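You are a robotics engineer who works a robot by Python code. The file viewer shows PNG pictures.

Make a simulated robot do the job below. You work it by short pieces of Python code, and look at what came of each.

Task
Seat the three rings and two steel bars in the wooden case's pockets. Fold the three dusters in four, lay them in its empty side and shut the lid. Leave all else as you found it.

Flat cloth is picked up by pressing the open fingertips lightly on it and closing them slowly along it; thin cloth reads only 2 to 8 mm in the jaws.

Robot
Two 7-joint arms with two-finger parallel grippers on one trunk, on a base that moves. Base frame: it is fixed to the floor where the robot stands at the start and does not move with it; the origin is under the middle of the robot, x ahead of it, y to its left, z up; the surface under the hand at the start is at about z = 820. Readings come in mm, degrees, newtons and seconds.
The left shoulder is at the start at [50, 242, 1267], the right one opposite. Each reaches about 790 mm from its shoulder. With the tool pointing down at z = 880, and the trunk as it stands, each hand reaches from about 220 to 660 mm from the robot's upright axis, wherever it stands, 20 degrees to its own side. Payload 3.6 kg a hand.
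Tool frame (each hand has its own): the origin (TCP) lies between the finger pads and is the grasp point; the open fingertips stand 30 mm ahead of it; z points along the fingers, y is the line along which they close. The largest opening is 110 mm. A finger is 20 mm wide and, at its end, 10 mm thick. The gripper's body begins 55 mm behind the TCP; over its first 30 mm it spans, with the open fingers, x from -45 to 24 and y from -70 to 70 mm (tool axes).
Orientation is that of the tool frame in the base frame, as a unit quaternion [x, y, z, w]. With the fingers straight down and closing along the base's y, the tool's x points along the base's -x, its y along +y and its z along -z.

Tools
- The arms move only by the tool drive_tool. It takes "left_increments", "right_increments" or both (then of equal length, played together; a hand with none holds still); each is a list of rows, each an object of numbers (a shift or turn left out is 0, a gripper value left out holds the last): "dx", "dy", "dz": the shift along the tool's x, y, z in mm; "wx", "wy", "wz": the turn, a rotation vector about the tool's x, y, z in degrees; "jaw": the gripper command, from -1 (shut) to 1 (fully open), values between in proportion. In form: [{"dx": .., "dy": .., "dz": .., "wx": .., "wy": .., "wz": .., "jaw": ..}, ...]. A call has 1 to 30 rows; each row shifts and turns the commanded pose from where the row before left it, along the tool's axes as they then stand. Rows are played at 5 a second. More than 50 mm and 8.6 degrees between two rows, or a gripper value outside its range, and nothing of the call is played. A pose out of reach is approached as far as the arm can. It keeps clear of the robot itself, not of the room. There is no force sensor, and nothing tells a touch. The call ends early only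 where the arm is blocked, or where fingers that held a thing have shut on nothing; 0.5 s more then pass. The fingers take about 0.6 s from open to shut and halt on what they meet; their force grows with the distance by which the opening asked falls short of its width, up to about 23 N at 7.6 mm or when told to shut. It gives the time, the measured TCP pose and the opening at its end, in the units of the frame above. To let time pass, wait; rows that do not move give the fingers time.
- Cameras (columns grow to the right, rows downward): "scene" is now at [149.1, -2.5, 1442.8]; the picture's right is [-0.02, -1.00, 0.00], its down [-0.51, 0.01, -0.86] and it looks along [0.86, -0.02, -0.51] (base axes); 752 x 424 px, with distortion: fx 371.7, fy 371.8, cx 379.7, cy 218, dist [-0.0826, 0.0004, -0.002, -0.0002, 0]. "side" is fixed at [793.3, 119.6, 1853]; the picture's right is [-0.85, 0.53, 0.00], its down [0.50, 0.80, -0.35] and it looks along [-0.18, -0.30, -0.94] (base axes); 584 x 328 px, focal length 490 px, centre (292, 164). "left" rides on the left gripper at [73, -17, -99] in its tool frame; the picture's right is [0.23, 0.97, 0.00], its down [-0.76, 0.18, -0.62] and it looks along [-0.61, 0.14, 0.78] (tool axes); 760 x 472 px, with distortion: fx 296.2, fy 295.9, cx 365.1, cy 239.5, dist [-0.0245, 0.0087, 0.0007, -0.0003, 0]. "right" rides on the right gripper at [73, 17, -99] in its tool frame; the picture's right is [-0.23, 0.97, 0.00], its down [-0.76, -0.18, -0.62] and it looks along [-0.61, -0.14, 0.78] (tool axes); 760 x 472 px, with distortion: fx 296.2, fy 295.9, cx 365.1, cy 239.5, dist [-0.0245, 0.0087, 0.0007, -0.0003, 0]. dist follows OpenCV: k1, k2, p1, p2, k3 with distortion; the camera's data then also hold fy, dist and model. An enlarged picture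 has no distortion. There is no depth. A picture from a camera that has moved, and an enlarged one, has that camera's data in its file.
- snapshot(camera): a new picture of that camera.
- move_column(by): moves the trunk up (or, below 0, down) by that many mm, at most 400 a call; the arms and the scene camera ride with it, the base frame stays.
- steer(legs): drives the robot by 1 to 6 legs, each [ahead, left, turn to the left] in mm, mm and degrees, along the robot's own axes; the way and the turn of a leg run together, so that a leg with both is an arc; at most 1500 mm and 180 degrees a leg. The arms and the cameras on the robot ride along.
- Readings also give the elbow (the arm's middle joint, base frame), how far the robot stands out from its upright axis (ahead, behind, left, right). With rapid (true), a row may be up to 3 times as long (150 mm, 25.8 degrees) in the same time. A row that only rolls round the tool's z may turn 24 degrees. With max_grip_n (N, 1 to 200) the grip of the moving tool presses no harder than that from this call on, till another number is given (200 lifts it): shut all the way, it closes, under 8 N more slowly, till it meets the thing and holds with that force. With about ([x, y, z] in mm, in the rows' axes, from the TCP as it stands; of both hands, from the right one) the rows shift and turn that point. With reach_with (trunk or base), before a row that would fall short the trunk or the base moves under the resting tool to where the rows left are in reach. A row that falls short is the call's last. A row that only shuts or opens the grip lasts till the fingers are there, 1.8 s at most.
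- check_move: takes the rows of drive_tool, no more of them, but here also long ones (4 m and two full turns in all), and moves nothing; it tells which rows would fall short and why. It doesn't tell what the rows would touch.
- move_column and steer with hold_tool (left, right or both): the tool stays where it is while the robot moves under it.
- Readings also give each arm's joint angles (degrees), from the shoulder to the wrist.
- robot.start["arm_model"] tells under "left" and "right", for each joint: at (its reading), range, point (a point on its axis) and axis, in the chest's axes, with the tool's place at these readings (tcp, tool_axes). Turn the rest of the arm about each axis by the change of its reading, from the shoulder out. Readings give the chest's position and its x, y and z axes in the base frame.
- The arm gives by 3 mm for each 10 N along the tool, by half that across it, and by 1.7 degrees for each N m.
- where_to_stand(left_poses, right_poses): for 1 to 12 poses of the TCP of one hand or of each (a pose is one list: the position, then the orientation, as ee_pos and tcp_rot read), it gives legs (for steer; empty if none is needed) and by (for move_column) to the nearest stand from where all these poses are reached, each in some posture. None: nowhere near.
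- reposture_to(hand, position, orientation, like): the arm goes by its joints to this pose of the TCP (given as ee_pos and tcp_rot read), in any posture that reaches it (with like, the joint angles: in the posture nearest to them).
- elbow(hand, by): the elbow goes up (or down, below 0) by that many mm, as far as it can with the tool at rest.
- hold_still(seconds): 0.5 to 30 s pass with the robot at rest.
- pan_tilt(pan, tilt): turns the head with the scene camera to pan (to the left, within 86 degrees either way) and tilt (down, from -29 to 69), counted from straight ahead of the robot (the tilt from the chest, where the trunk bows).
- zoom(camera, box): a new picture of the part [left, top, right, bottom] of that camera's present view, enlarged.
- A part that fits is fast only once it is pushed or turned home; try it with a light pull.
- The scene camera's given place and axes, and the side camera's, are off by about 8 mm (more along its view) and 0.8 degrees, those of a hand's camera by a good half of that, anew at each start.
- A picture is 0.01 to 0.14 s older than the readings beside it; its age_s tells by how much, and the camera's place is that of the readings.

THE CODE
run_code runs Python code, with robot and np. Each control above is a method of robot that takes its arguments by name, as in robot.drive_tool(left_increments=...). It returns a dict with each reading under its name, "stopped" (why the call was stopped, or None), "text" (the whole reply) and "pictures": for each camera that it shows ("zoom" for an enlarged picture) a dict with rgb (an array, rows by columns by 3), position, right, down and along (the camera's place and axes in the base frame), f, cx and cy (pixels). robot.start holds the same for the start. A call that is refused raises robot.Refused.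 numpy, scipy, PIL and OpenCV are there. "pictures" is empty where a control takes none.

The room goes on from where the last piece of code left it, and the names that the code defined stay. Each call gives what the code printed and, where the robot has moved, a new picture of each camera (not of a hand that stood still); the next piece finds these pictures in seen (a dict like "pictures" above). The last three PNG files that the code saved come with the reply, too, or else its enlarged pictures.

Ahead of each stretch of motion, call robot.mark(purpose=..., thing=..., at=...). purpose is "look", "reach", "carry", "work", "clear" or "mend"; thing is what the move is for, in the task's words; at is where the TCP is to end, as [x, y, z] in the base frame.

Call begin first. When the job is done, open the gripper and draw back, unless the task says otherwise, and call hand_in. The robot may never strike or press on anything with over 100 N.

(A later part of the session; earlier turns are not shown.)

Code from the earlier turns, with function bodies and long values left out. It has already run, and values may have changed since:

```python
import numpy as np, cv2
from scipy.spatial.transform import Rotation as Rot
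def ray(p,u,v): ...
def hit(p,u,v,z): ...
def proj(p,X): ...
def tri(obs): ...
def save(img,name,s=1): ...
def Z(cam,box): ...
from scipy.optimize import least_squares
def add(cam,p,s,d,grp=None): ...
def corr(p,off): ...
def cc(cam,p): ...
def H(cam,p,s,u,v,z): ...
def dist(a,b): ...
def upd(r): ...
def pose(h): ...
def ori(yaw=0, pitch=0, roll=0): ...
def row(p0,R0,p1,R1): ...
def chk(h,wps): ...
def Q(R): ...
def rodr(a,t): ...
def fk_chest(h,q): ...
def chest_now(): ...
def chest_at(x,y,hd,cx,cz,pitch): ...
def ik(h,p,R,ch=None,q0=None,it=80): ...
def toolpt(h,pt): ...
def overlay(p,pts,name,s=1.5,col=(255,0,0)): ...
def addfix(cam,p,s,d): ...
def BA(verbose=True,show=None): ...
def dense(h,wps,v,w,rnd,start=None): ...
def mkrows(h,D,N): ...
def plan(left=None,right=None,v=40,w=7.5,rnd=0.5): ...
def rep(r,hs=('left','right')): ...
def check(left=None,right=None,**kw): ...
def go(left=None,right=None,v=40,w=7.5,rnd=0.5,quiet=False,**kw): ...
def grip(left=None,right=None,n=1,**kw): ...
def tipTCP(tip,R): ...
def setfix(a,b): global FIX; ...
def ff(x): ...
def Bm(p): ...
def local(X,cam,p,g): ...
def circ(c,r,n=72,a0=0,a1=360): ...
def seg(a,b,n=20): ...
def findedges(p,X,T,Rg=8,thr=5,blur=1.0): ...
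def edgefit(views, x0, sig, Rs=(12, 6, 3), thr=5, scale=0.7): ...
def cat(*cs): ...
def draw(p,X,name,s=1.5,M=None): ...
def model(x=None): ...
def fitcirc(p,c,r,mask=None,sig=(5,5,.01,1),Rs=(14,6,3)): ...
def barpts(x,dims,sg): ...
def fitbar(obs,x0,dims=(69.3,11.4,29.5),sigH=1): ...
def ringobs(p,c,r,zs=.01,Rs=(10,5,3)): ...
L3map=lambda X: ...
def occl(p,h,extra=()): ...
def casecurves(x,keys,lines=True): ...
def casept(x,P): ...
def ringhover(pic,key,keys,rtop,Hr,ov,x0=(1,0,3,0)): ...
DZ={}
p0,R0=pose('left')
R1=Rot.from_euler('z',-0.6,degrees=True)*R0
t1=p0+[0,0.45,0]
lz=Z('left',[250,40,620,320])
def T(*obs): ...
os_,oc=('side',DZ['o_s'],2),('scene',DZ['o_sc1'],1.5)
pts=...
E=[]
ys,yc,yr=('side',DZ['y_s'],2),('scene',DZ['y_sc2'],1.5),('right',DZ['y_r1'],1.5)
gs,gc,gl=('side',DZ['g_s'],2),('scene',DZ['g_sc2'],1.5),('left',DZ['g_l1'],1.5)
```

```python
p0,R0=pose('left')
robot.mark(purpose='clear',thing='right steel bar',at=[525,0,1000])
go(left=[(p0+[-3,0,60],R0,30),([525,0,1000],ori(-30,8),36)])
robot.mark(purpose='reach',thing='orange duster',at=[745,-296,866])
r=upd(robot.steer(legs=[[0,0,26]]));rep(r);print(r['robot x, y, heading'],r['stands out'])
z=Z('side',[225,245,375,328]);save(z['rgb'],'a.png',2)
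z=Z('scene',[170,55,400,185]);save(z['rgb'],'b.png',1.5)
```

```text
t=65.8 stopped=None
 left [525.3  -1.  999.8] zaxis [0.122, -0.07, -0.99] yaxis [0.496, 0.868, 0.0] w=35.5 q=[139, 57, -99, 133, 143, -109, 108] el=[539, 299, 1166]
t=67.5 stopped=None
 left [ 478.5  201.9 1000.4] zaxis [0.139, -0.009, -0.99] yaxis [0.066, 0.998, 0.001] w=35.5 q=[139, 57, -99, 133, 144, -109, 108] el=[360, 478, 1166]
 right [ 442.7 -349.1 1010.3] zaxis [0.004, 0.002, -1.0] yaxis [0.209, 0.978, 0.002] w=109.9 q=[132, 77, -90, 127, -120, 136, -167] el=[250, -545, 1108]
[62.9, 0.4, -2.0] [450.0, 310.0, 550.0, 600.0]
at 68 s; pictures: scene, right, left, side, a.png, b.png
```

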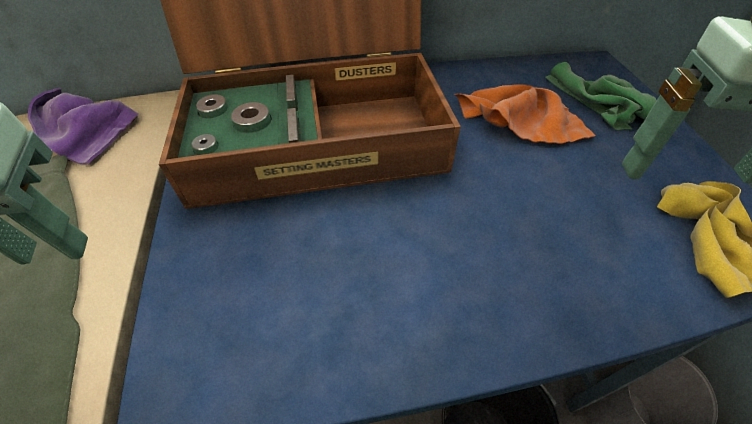

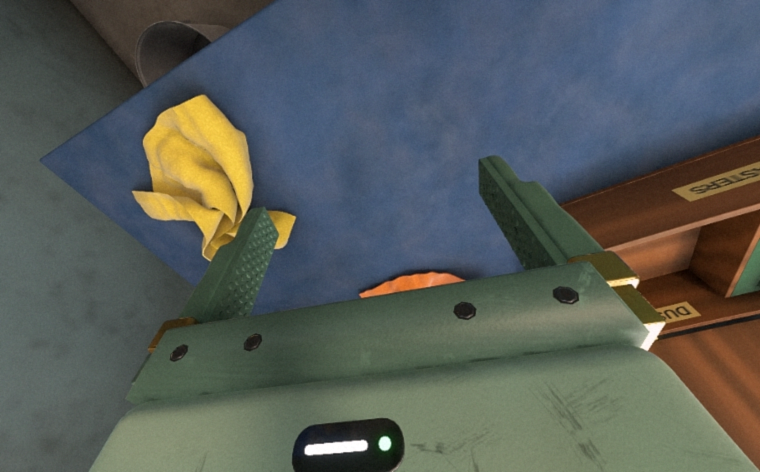

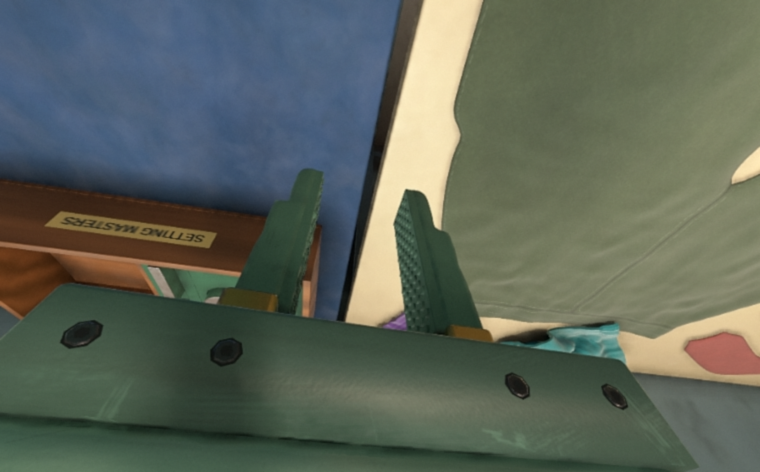

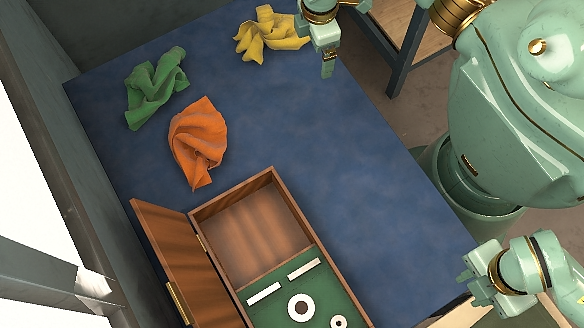

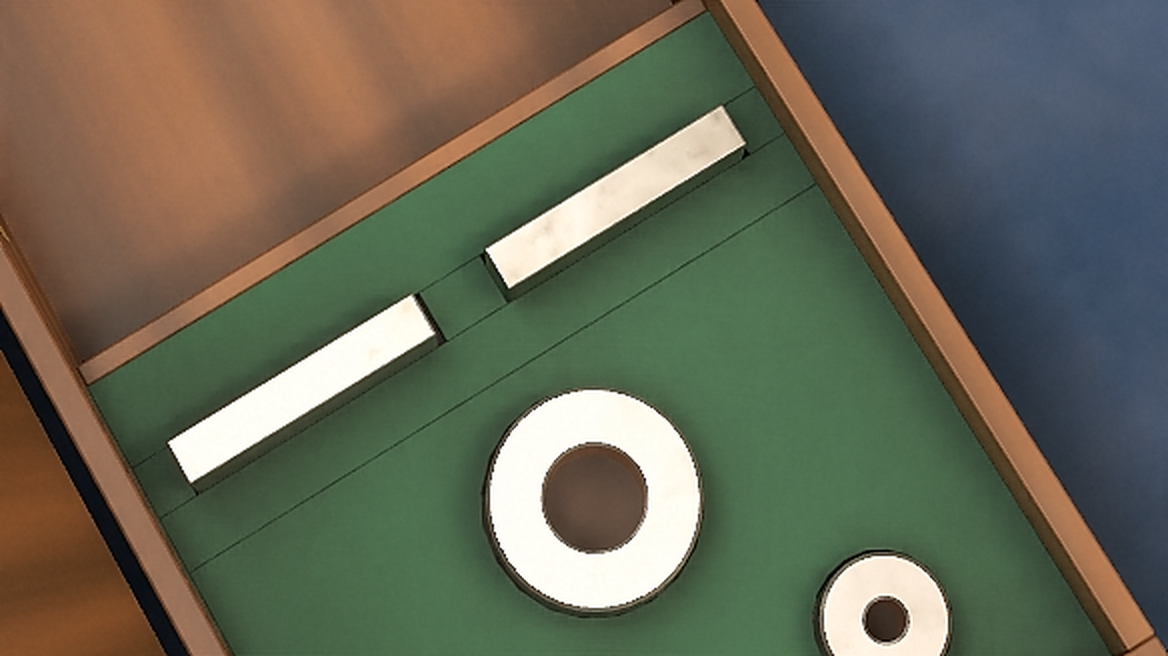

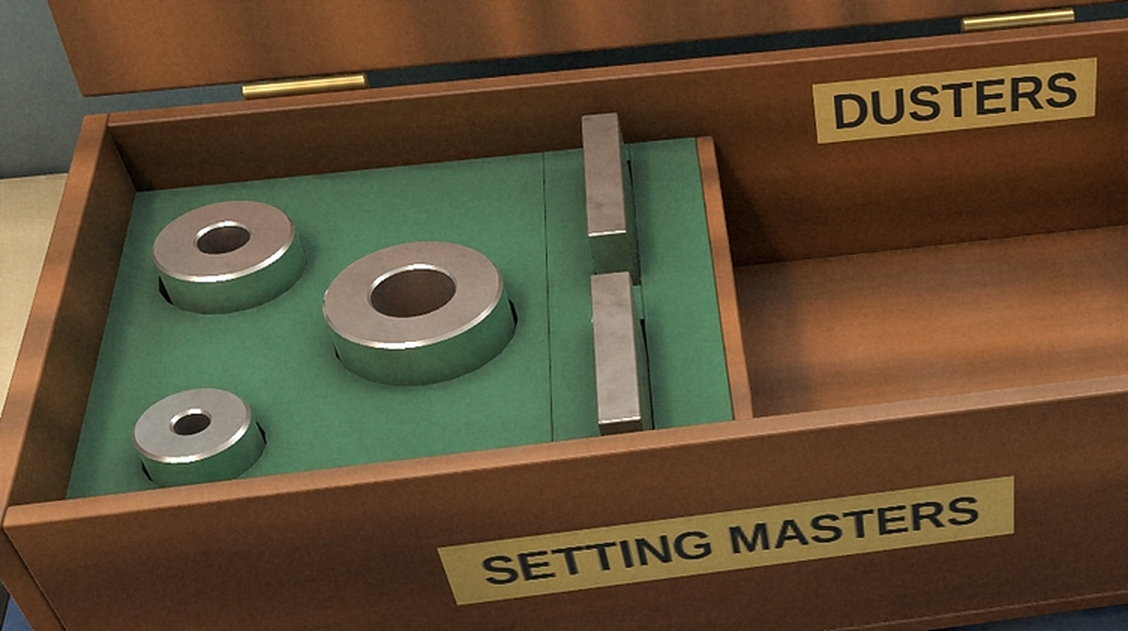

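```python
oz=Z('scene',[450,75,530,135]);oz2=Z('side',[175,145,235,196])
def grid(p,s,pts,labels=None,name='a.png'):
    im=cv2.resize(p['rgb'],None,fx=s,fy=s,interpolation=cv2.INTER_CUBIC)
    for i,(u,v) in enumerate(proj(p,pts)):
        c=(int(round((u+.5)*s-.5)),int(round((v+.5)*s-.5)))
        cv2.drawMarker(im,c,(255,255,255),cv2.MARKER_CROSS,10,1)
        if labels: cv2.putText(im,str(labels[i]),(c[0]+4,c[1]-4),cv2.FONT_HERSHEY_SIMPLEX,.5,(255,255,255),1)
    save(im,name)
pts=[[757.5,-293.2,853.9],[735,-296,850],[725,-300,848],[715,-306,845]]
grid(cc('scene',oz),1.5,pts,range(4),'a.png');grid(cc('side',oz2),2,pts,range(4),'b.png')
for yw,pt in((-15,10),(-25,10),(-25,0),(-35,5)):
    R=ori(yw,pt);print(yw,pt,ik('right',tipTCP([745,-295,836],R),R));check(right=[(tipTCP([720,-300,920],R),R),(tipTCP([745,-295,836],R),R)])
```

```text
-15 10 (array([ 106.1,   32.9,  -92.6,   64.3, -125.3,   96.9, -164.4]), 0.00022476834107690733, 7.41054070688095e-05, array([ 443. , -400.9, 1062.6]))
12 rows: every row is in reach
-25 10 (array([ 106. ,   31.9,  -92.4,   63.5, -127.4,   98.8, -154.9]), 0.00029791303113807163, 9.452734376289456e-05, array([ 445.8, -395.8, 1062.2]))
12 rows: every row is in reach
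-25 0 (array([ 110. ,   24. , -103. ,   45.1, -111.1,  102.1, -168.6]), 0.00046559993511818446, 0.00015503841539113593, array([ 463.2, -357.2, 1077.4]))
12 rows: every row is in reach
-35 5 (array([ 106.2,   28. ,  -92.6,   54.6, -125.1,  103.5, -152.7]), 0.0014757569722856773, 0.00040857011303256435, array([ 455.3, -376.9, 1063.2]))
12 rows: every row is in reach
at 68 s; pictures: scene, side, a.png, b.png
```

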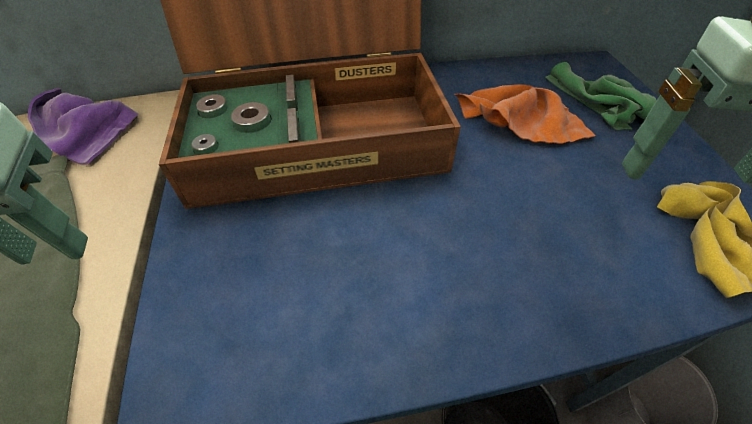

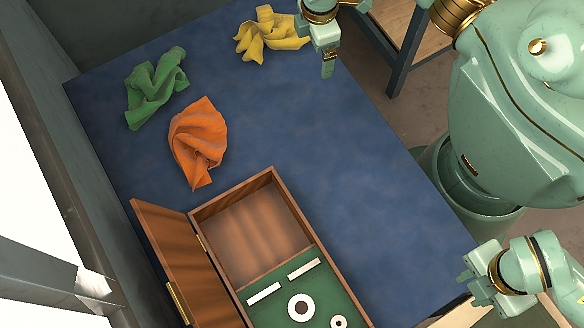

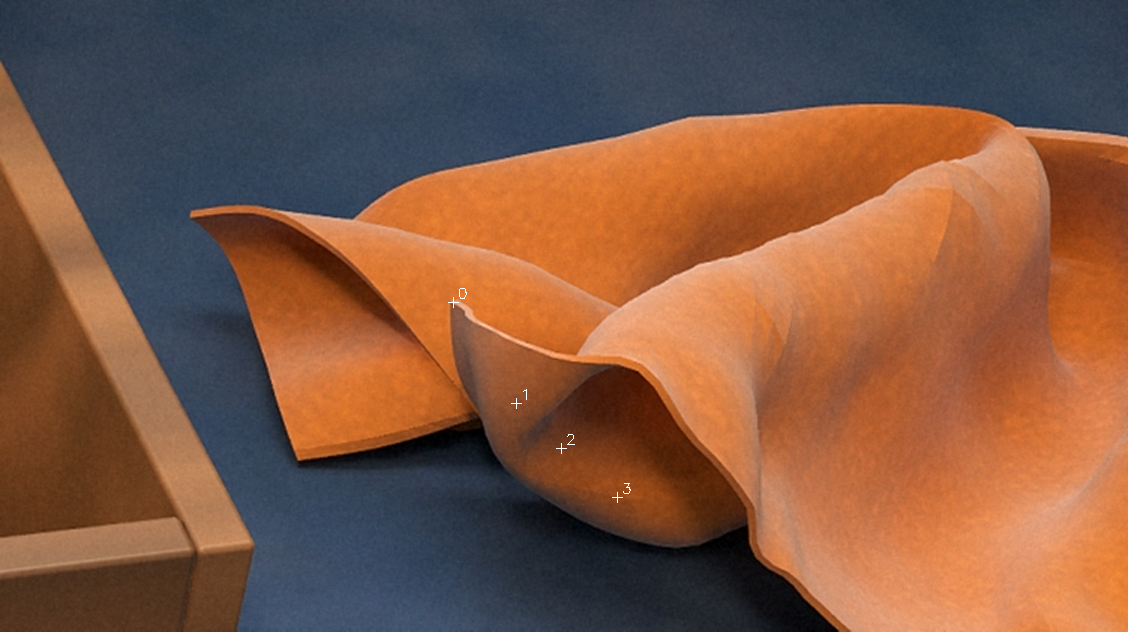

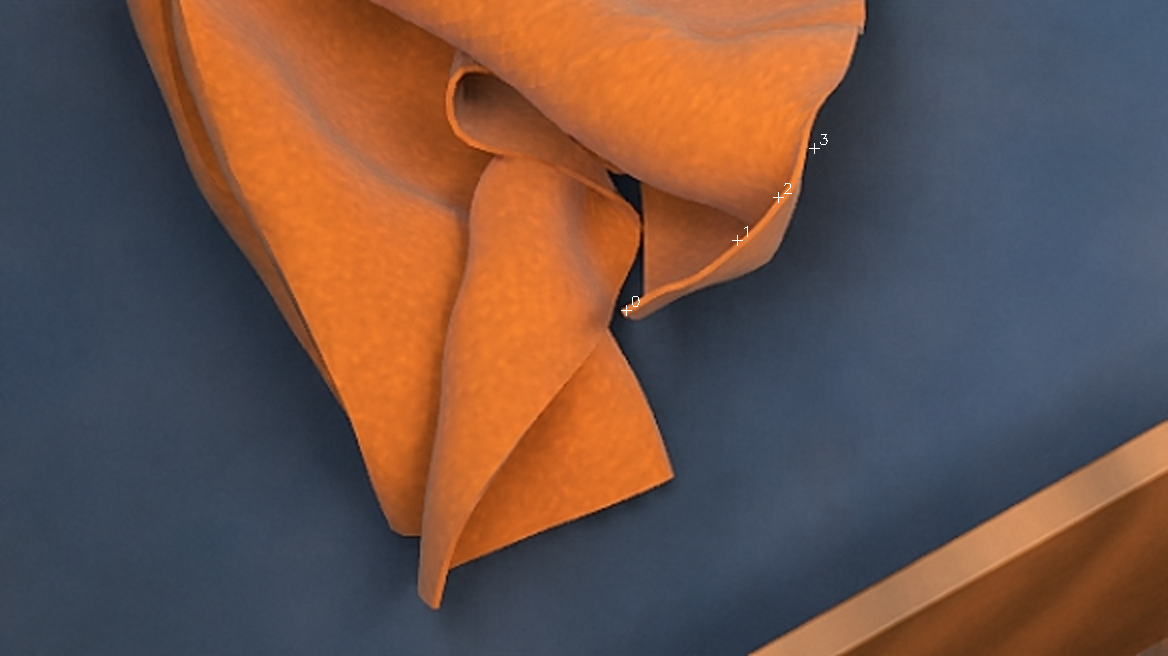

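```python
RO=ori(-10,12)
robot.mark(purpose='reach',thing='orange duster',at=tipTCP([745,-294,834],RO).tolist())
wps=[(tipTCP([715,-302,935],RO),RO,30),(tipTCP([744,-294,875],RO),RO,26,25)]
t=check(right=wps+[(tipTCP([745,-294,834],RO),)])
assert 'every row' in t
go(right=wps)
hz=Z('right',[260,100,500,290])
grid(cc('right',hz),1.5,[[757.5,-293.2,853.9],[810.6,-269.1,839.7],[764.6,-275.5,820.9]],['O2','O3','O4'])
```

```text
13 rows: every row is in reach
t=70.8 stopped=None
 right [ 737.3 -292.7  904.7] zaxis [0.206, -0.04, -0.978] yaxis [0.173, 0.985, -0.004] w=25.5 q=[110, 35, -91, 68, -126, 100, -169] el=[437, -410, 1080]
at 71 s; pictures: scene, right, side, a.png
```

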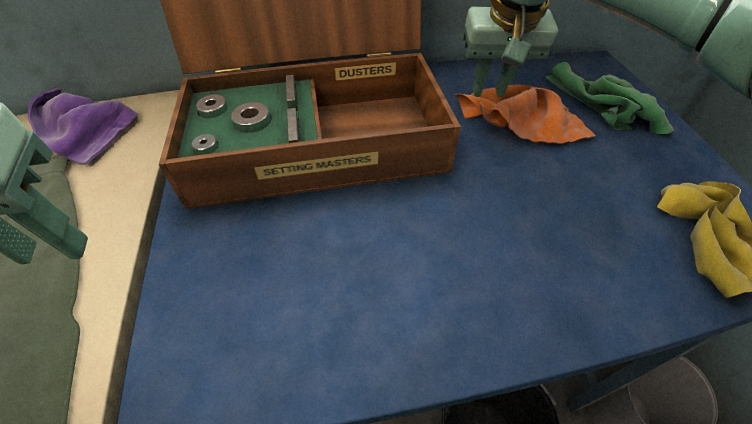

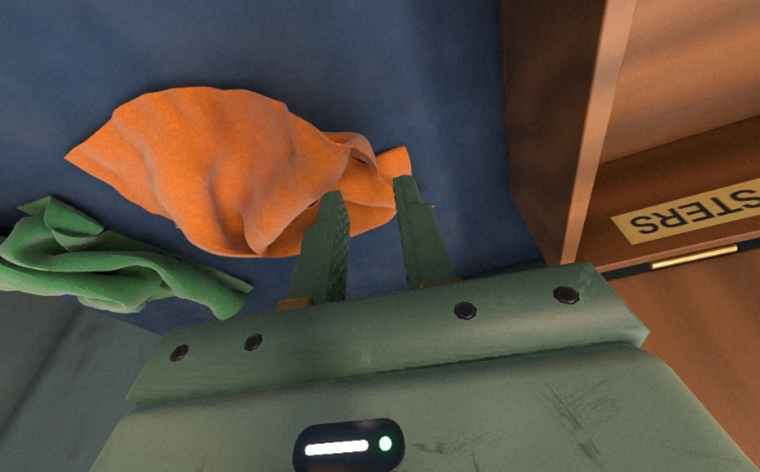

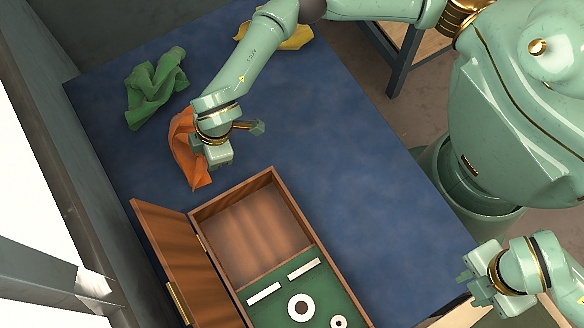

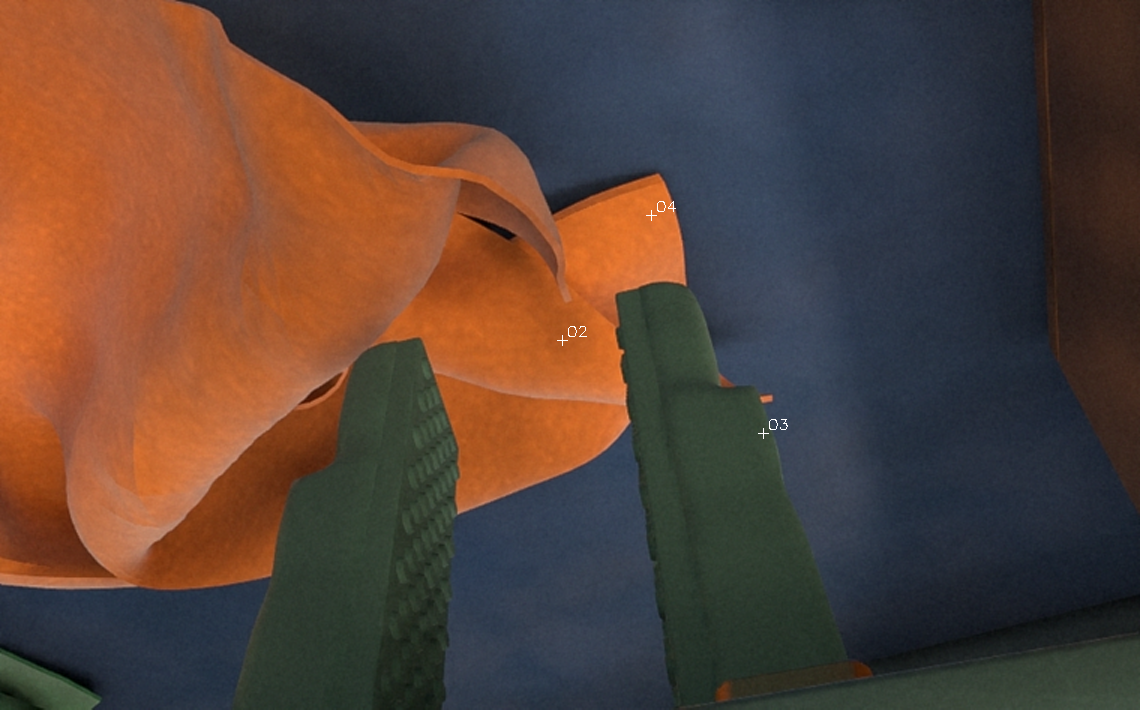

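```python
def fitoff(h,obs):
    def f(x):
        r=[]
        for p,s,X,(u,v) in obs:
            q=cc(h,p);r+=list((proj(q,np.array(X)+x)[0]-[(u+.5)/s-.5,(v+.5)/s-.5])*300/q['f'])
        return np.r_[r,x/8]
    s=least_squares(f,np.zeros(3));print('res',s.fun);return s.x
Rn=seen['right']
DR=fitoff('right',[(hz,1.5,[757.5,-293.2,853.9],(569,301)),(hz,1.5,[810.6,-269.1,839.7],(773,398)),(hz,1.5,[764.6,-275.5,820.9],(661,174)),(Rn,1,[672.6,-472.5,828],(64,158)),(Rn,1,[857.3,-477.1,826.8],(253,288)),(Rn,1,[685.3,-559.7,823],(17,208))])
print(DR)
print(H('right',hz,1.5,569,301,853.9+DR[2]),H('right',hz,1.5,530,220,856+DR[2]),H('right',hz,1.5,470,177,858+DR[2]))
```

```text
res [ 0.5 -0.7 -0.4  0.6 -0.5  0.9  1.  -1.1  0.7  0.1 -1.2  0.5 -0.5  0.4
 -0.5]
[-4.4  3.5 -3.9]
[ 753.5 -290.1  850. ] [ 734.8 -289.3  852.1] [ 723.  -293.9  854.1]
at 71 s; pictures: none, as the robot has not moved
```

```python
go(right=[(tipTCP([741,-289,858],RO),RO,24),(tipTCP([742,-289,831],RO),RO,24,12)],v=15)
hz0=Z('right',[260,100,500,290]);save(hz0['rgb'],'b.png',1.2)
grip(right=0)
hz=Z('right',[260,100,500,290]);save(hz['rgb'],'a.png',1.2)
```

```text
t=72.7 stopped=None
 right [ 735.8 -288.3  860.8] zaxis [0.207, -0.03, -0.978] yaxis [0.174, 0.985, 0.006] w=22.9 q=[105, 35, -91, 70, -127, 95, -165] el=[437, -411, 1056]
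grip None 35.5 0.0
at 74 s; pictures: scene, right, side, b.png, a.png
```

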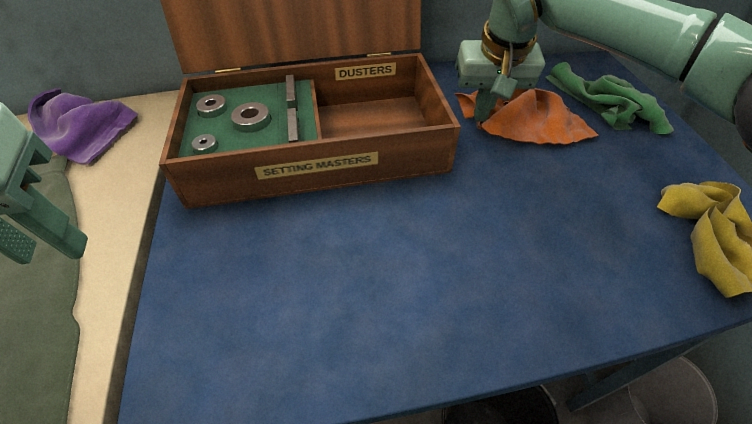

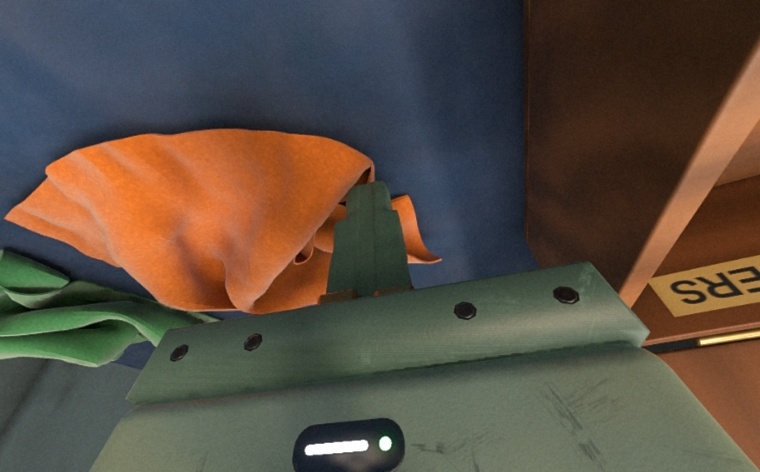

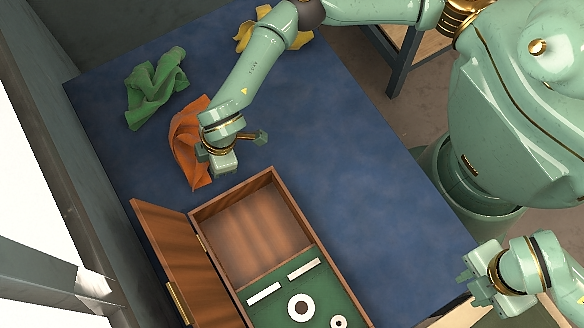

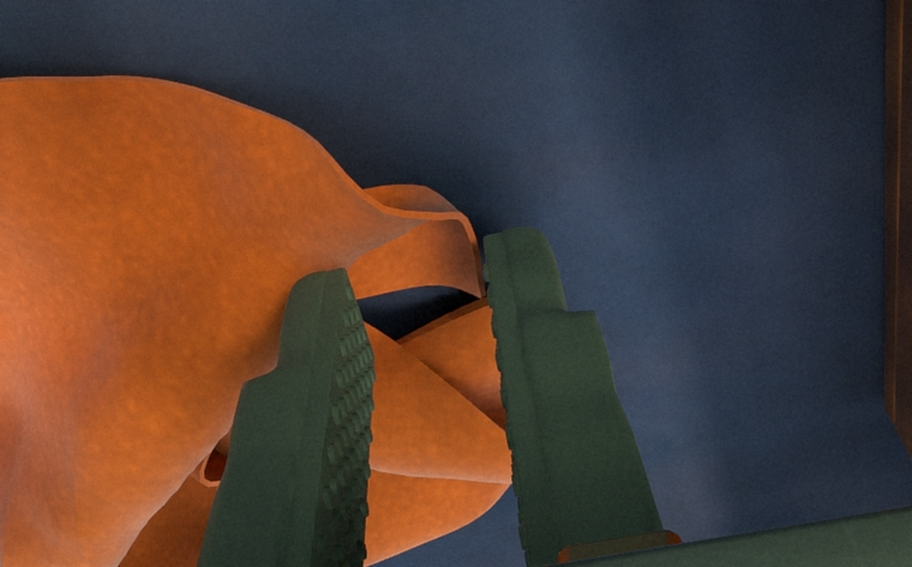

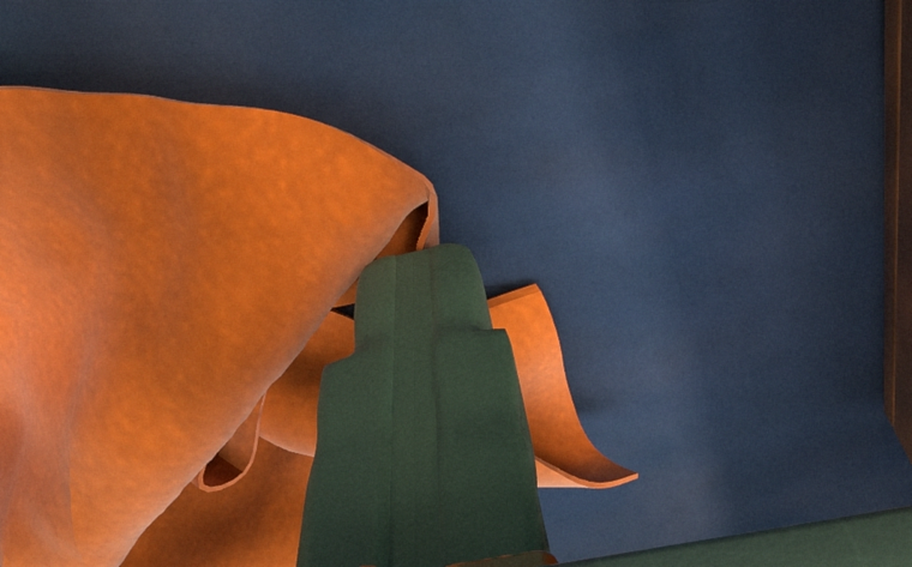

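```python
oz=Z('scene',[450,85,530,140]);save(oz['rgb'],'a.png',1.5)
oz2=Z('side',[175,145,235,196]);save(oz2['rgb'],'b.png',2)
hz=Z('right',[320,140,430,220]);save(hz['rgb'],'c.png',1.3)
```

```text
at 74 s; pictures: a.png, b.png, c.png
```

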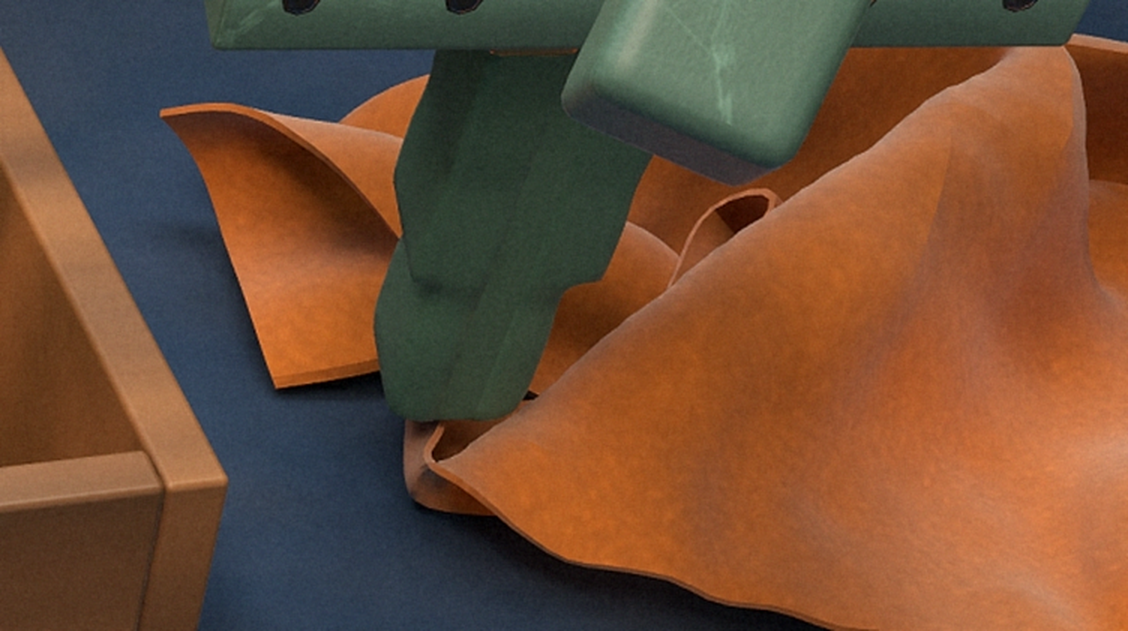

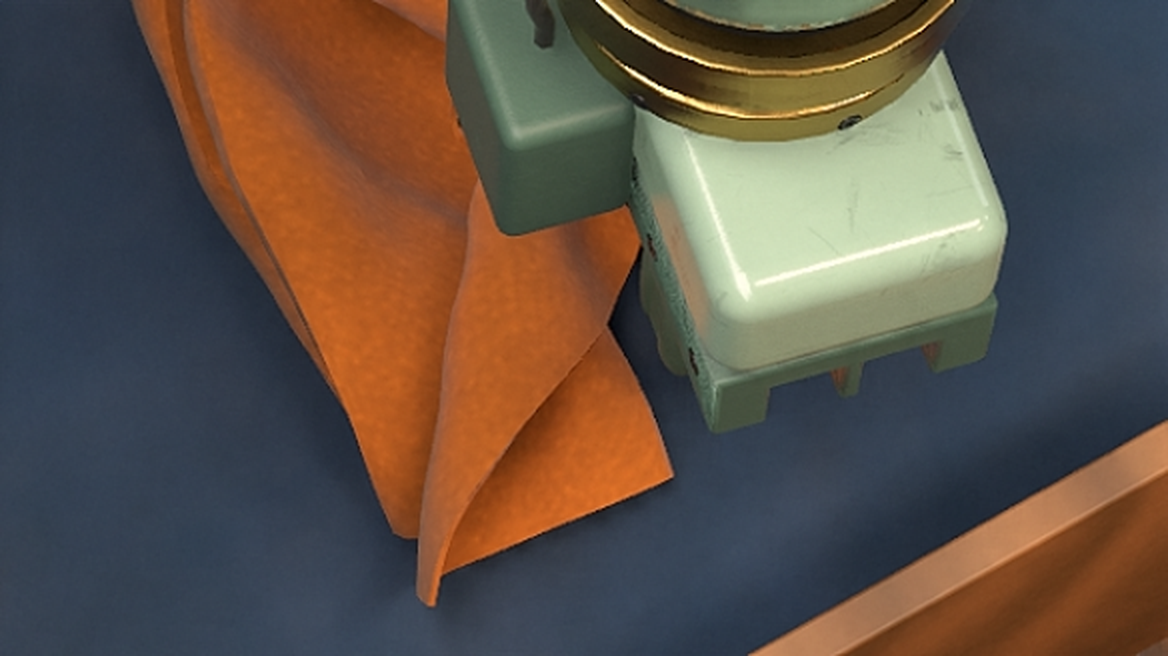

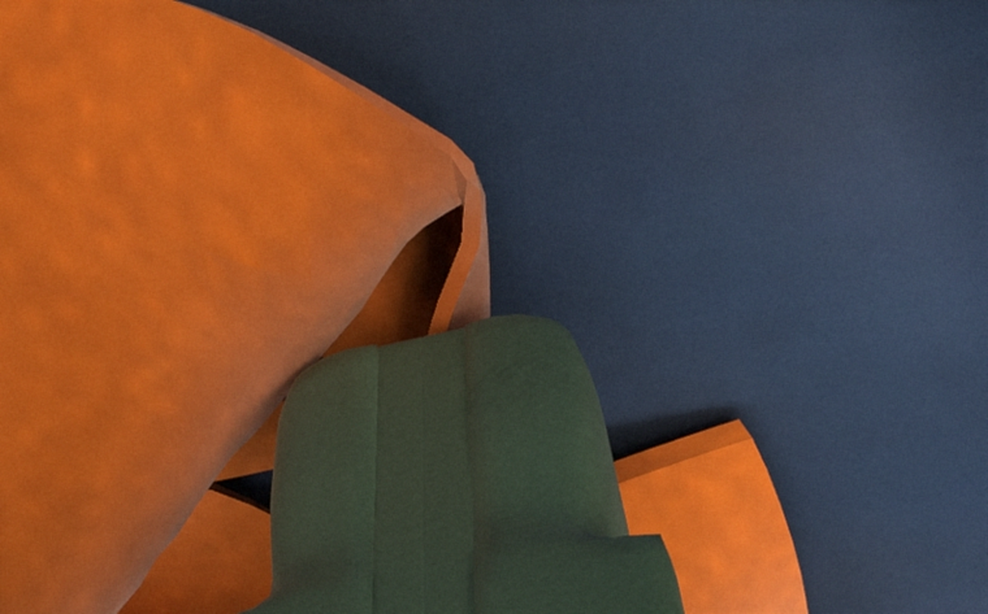

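```python
robot.mark(purpose='mend',thing='orange duster',at=pose('right')[0].tolist())
grip(right=40)
oz=Z('scene',[450,85,530,140]);save(oz['rgb'],'a.png',1.5)
hz=Z('right',[290,120,470,260]);save(hz['rgb'],'c.png',1.5)
```

```text
grip None 35.5 40.0
at 74 s; pictures: scene, right, side, a.png, c.png
```

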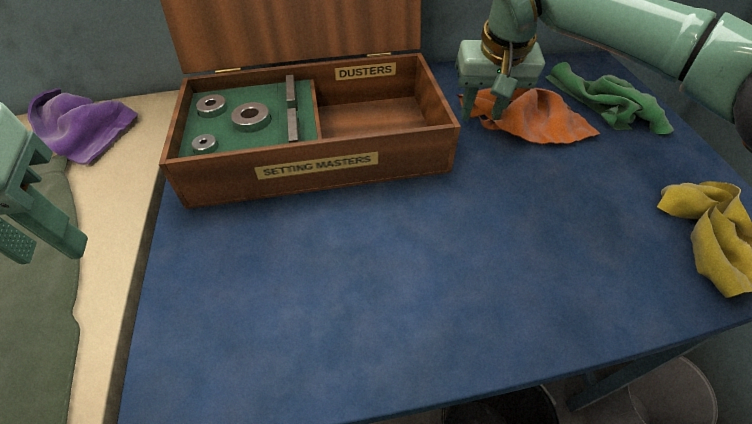

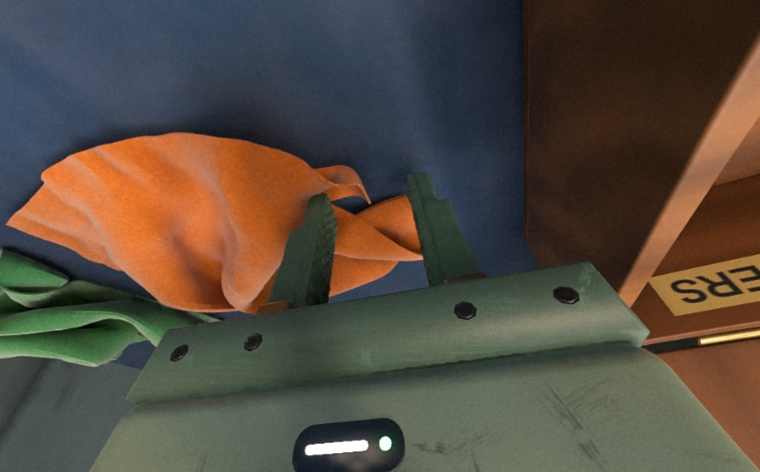

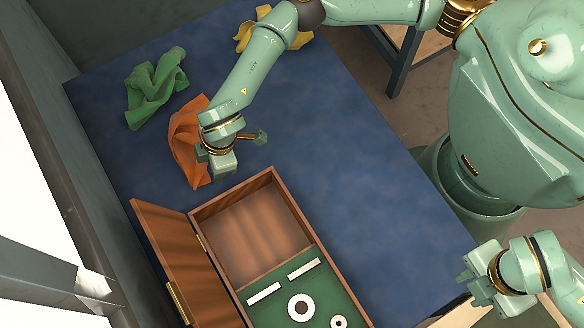

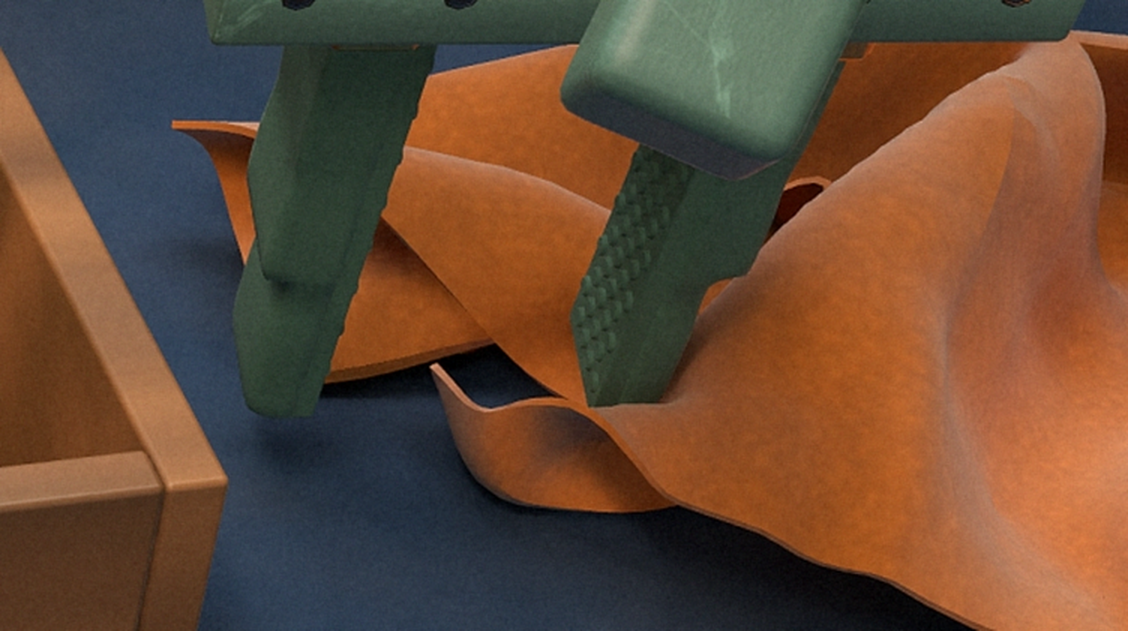

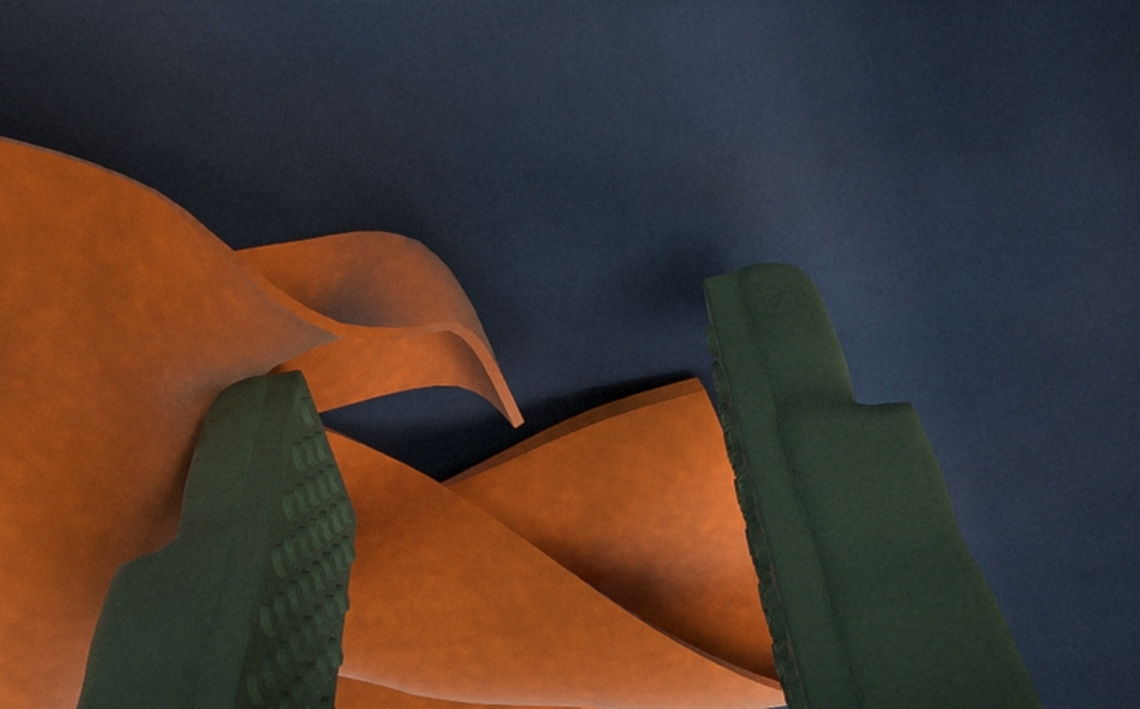

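```python
def shifted(p,d):
    q=dict(p);q['position']=np.array(p['position'])+d;return q
def TT(*obs):
    return tri([(p,(u+.5)/s-.5,(v+.5)/s-.5) for p,s,u,v in obs])
sc=shifted(cc('scene',oz),DR);hc=cc('right',hz)
for a,b in [((433,365),(520,426)),((490,410),(455,327)),((600,410),(335,333)),((510,503),(410,237))]:
    X,e=TT((sc,1.5)+a,(hc,1.5)+b);p,R=pose('right');print(X,e,'tool',R.inv().apply(X-p))
print(toolpt('right',[0,0,30]))
print('left finger near corner',TT((sc,1.5,315,416),(hc,1.5,705,277)),toolpt('right',[10,21.5,30]))
```

```text
[ 749.4 -291.7  826.2] [0.0, 0.0] tool [-6.3 -1.5 36.6]
[ 726.7 -289.8  834.7] [0.1, 0.1] tool [14.2 -3.5 23.5]
[ 715.7 -298.8  842.1] [1.8, 1.8] tool [ 21.7 -14.3  14.4]
[ 724.6 -294.6  819.4] [1.4, 1.4] tool [18.5 -8.6 38.2]
[ 742.2 -289.   831.4]
left finger near corner (array([ 734.5, -266.2,  831.4]), [0.1, 0.1]) [ 736.3 -266.1  829.4]
at 74 s; pictures: none, as the robot has not moved
```

```python
robot.mark(purpose='reach',thing='orange duster',at=tipTCP([740,-288,820],RO).tolist())
go(right=[(tipTCP([741,-287.5,829],RO),RO,27,6),(tipTCP([740,-287.5,820],RO),RO,24,4)],rnd=0.3)
hz0=Z('right',[290,120,470,260]);save(hz0['rgb'],'b.png',1.2)
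oz=Z('scene',[450,85,530,140]);save(oz['rgb'],'a.png',1.2)
```

```text
t=75.7 stopped=None
 right [ 733.5 -286.5  849.6] zaxis [0.202, -0.04, -0.979] yaxis [0.175, 0.985, -0.004] w=24.1 q=[104, 35, -91, 70, -127, 94, -164] el=[437, -410, 1052]
at 76 s; pictures: scene, right, side, b.png, a.png
```

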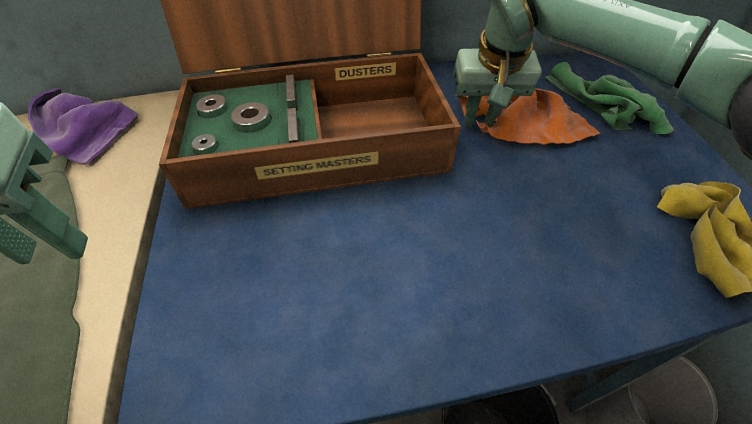

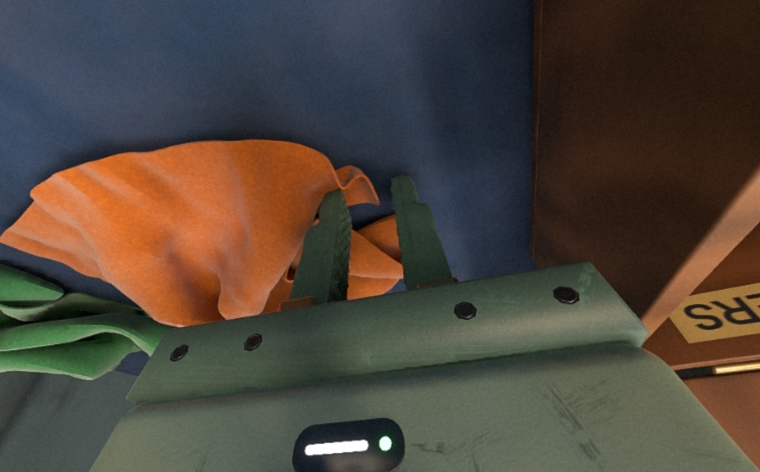

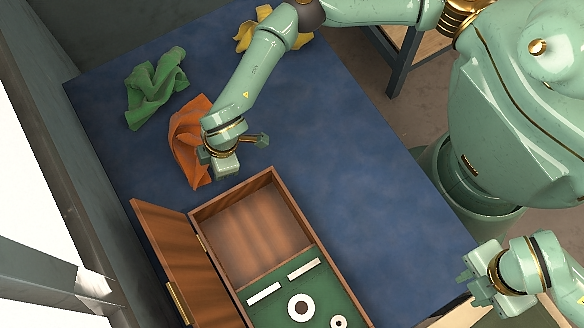

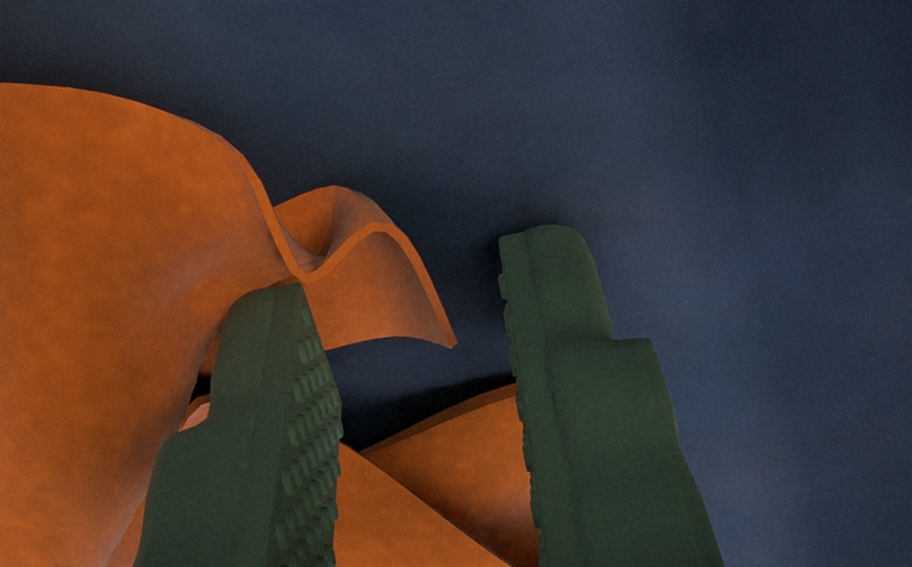

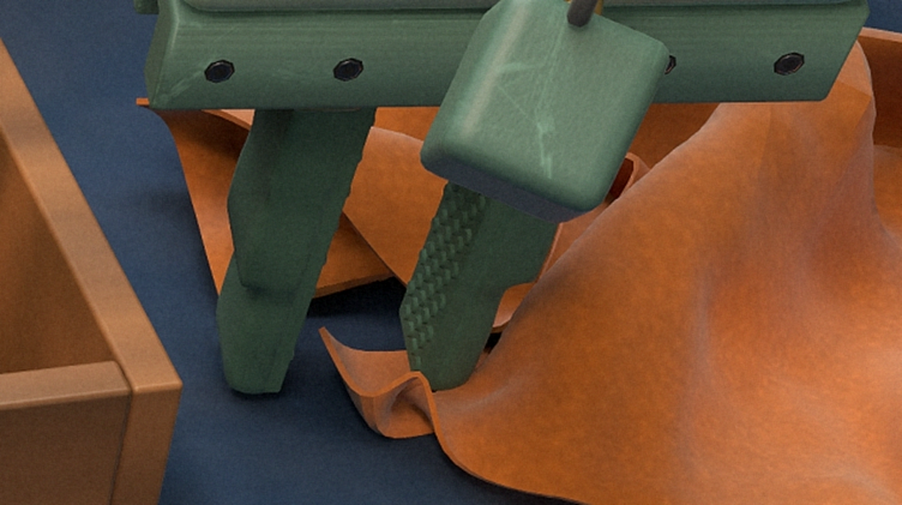

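```python
sc=shifted(cc('scene',oz),DR);hc=cc('right',hz0)
for a,b in [((321,329),(455,346)),((362,396),(385,226)),((380,436),(335,186))]:
    X,e=TT((sc,1.2)+a,(hc,1.2)+b);p,R=pose('right');print(X,e,'tool',R.inv().apply(X-p))
```

```text
[ 740.6 -283.4  825.4] [0.2, 0.2] tool [-1.4  4.4 25. ]
[ 719.3 -283.4  825.7] [0.2, 0.2] tool [19.1  0.6 20.4]
[ 717.9 -288.7  816.7] [0.4, 0.4] tool [21.5 -4.8 29.1]
at 76 s; pictures: none, as the robot has not moved
```

```python
grip(right=0,n=3)
hz0=Z('right',[290,120,470,260]);save(hz0['rgb'],'b.png',1.2)
oz=Z('scene',[450,85,530,140]);save(oz['rgb'],'a.png',1.2)
```

```text
grip None 35.5 1.9
at 77 s; pictures: scene, right, side, b.png, a.png
```

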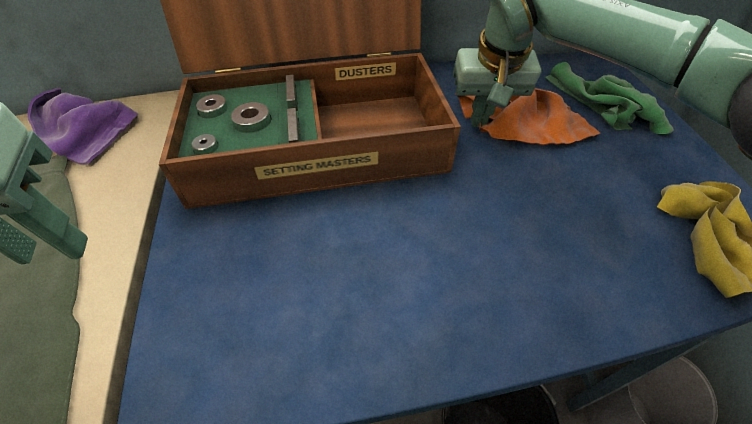

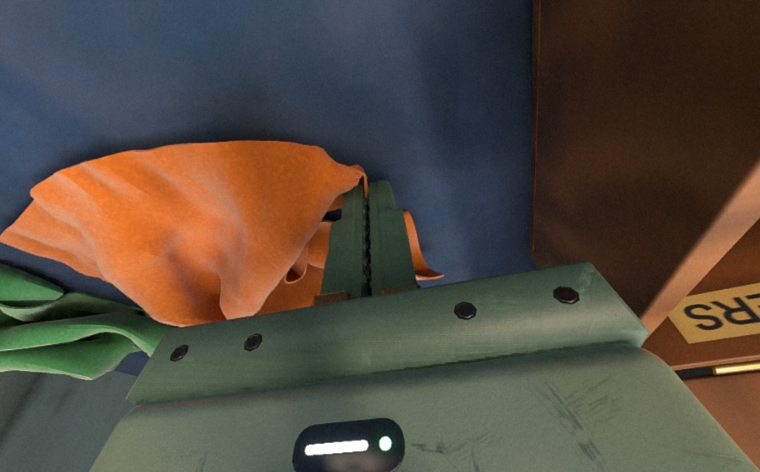

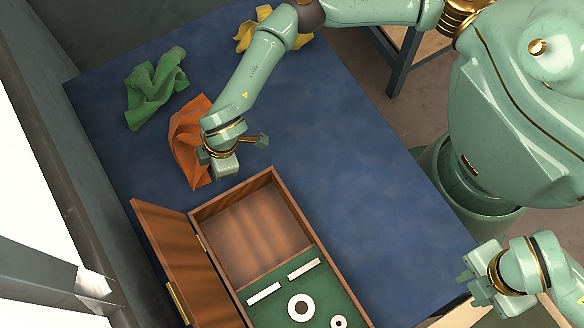

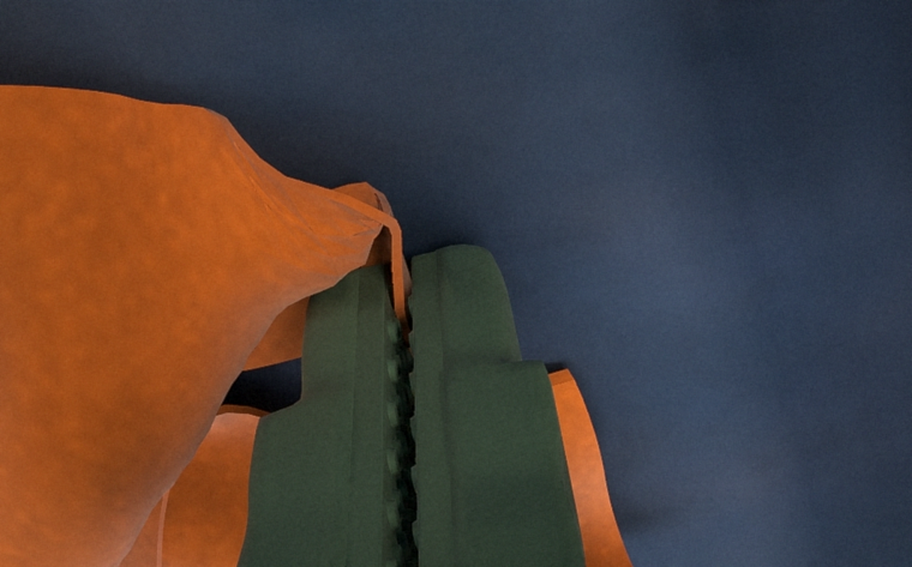

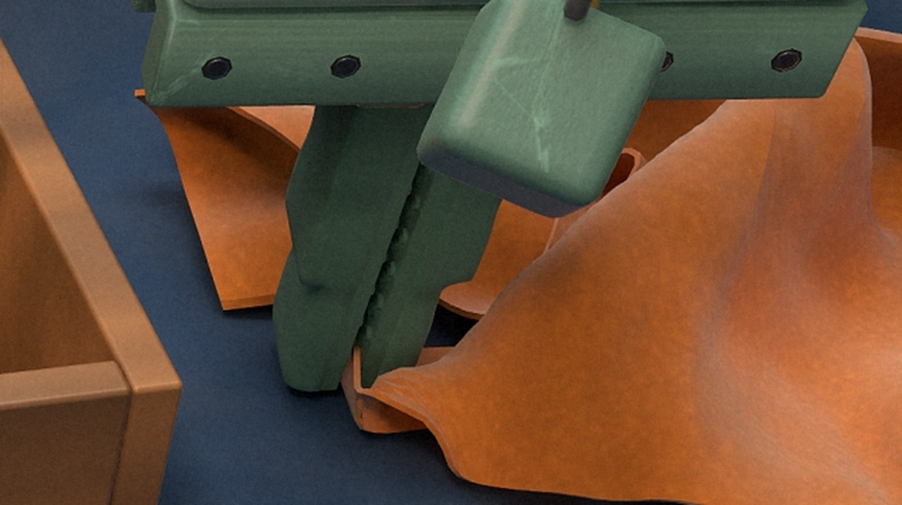

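```python
p0,R0=pose('right')
for tip,R in [([520,-170,1160],ori(-45,0)),([520,-170,1160],ori(-90,0)),([520,-170,1160],ori(-30,20)),([520,-170,1130],ori(-60,10))]:
    print(tip,ik('right',tipTCP(tip,R),R))
    check(right=[(p0+[-15,-15,110],R0),(tipTCP([600,-290,1110],R),R),(tipTCP(tip,R),R)])
```

```text
[520, -170, 1160] (array([ 146.6,   30.5,  -87.3,   86.3, -116.3,  150.4, -134.7]), 0.0016850919592108265, 0.0007165120947730866, array([ 380. , -386.7, 1248.7]))
15 rows: every row is in reach
[520, -170, 1160] (array([ 143.5,   30.3,  -82.8,   86.3, -123.8,  156.7,  -93.4]), 0.0018016264259940662, 0.0006442439219409047, array([ 388.5, -386.1, 1239.2]))
20 rows: every row is in reach
[520, -170, 1160] (array([ 150.9,   30.8,  -87. ,   99.9, -123.5,  144. , -138.7]), 0.0009378568993687555, 0.000278940489288483, array([ 364.6, -387.6, 1264.1]))
15 rows: every row is in reach
[520, -170, 1130] (array([ 144.7,   29.6,  -86.9,   95. , -123.9,  150.8, -115.3]), 0.0008292221780429077, 0.00031854086626833085, array([ 387.7, -382.4, 1243. ]))
16 rows: every row is in reach
at 77 s; pictures: scene, side
```

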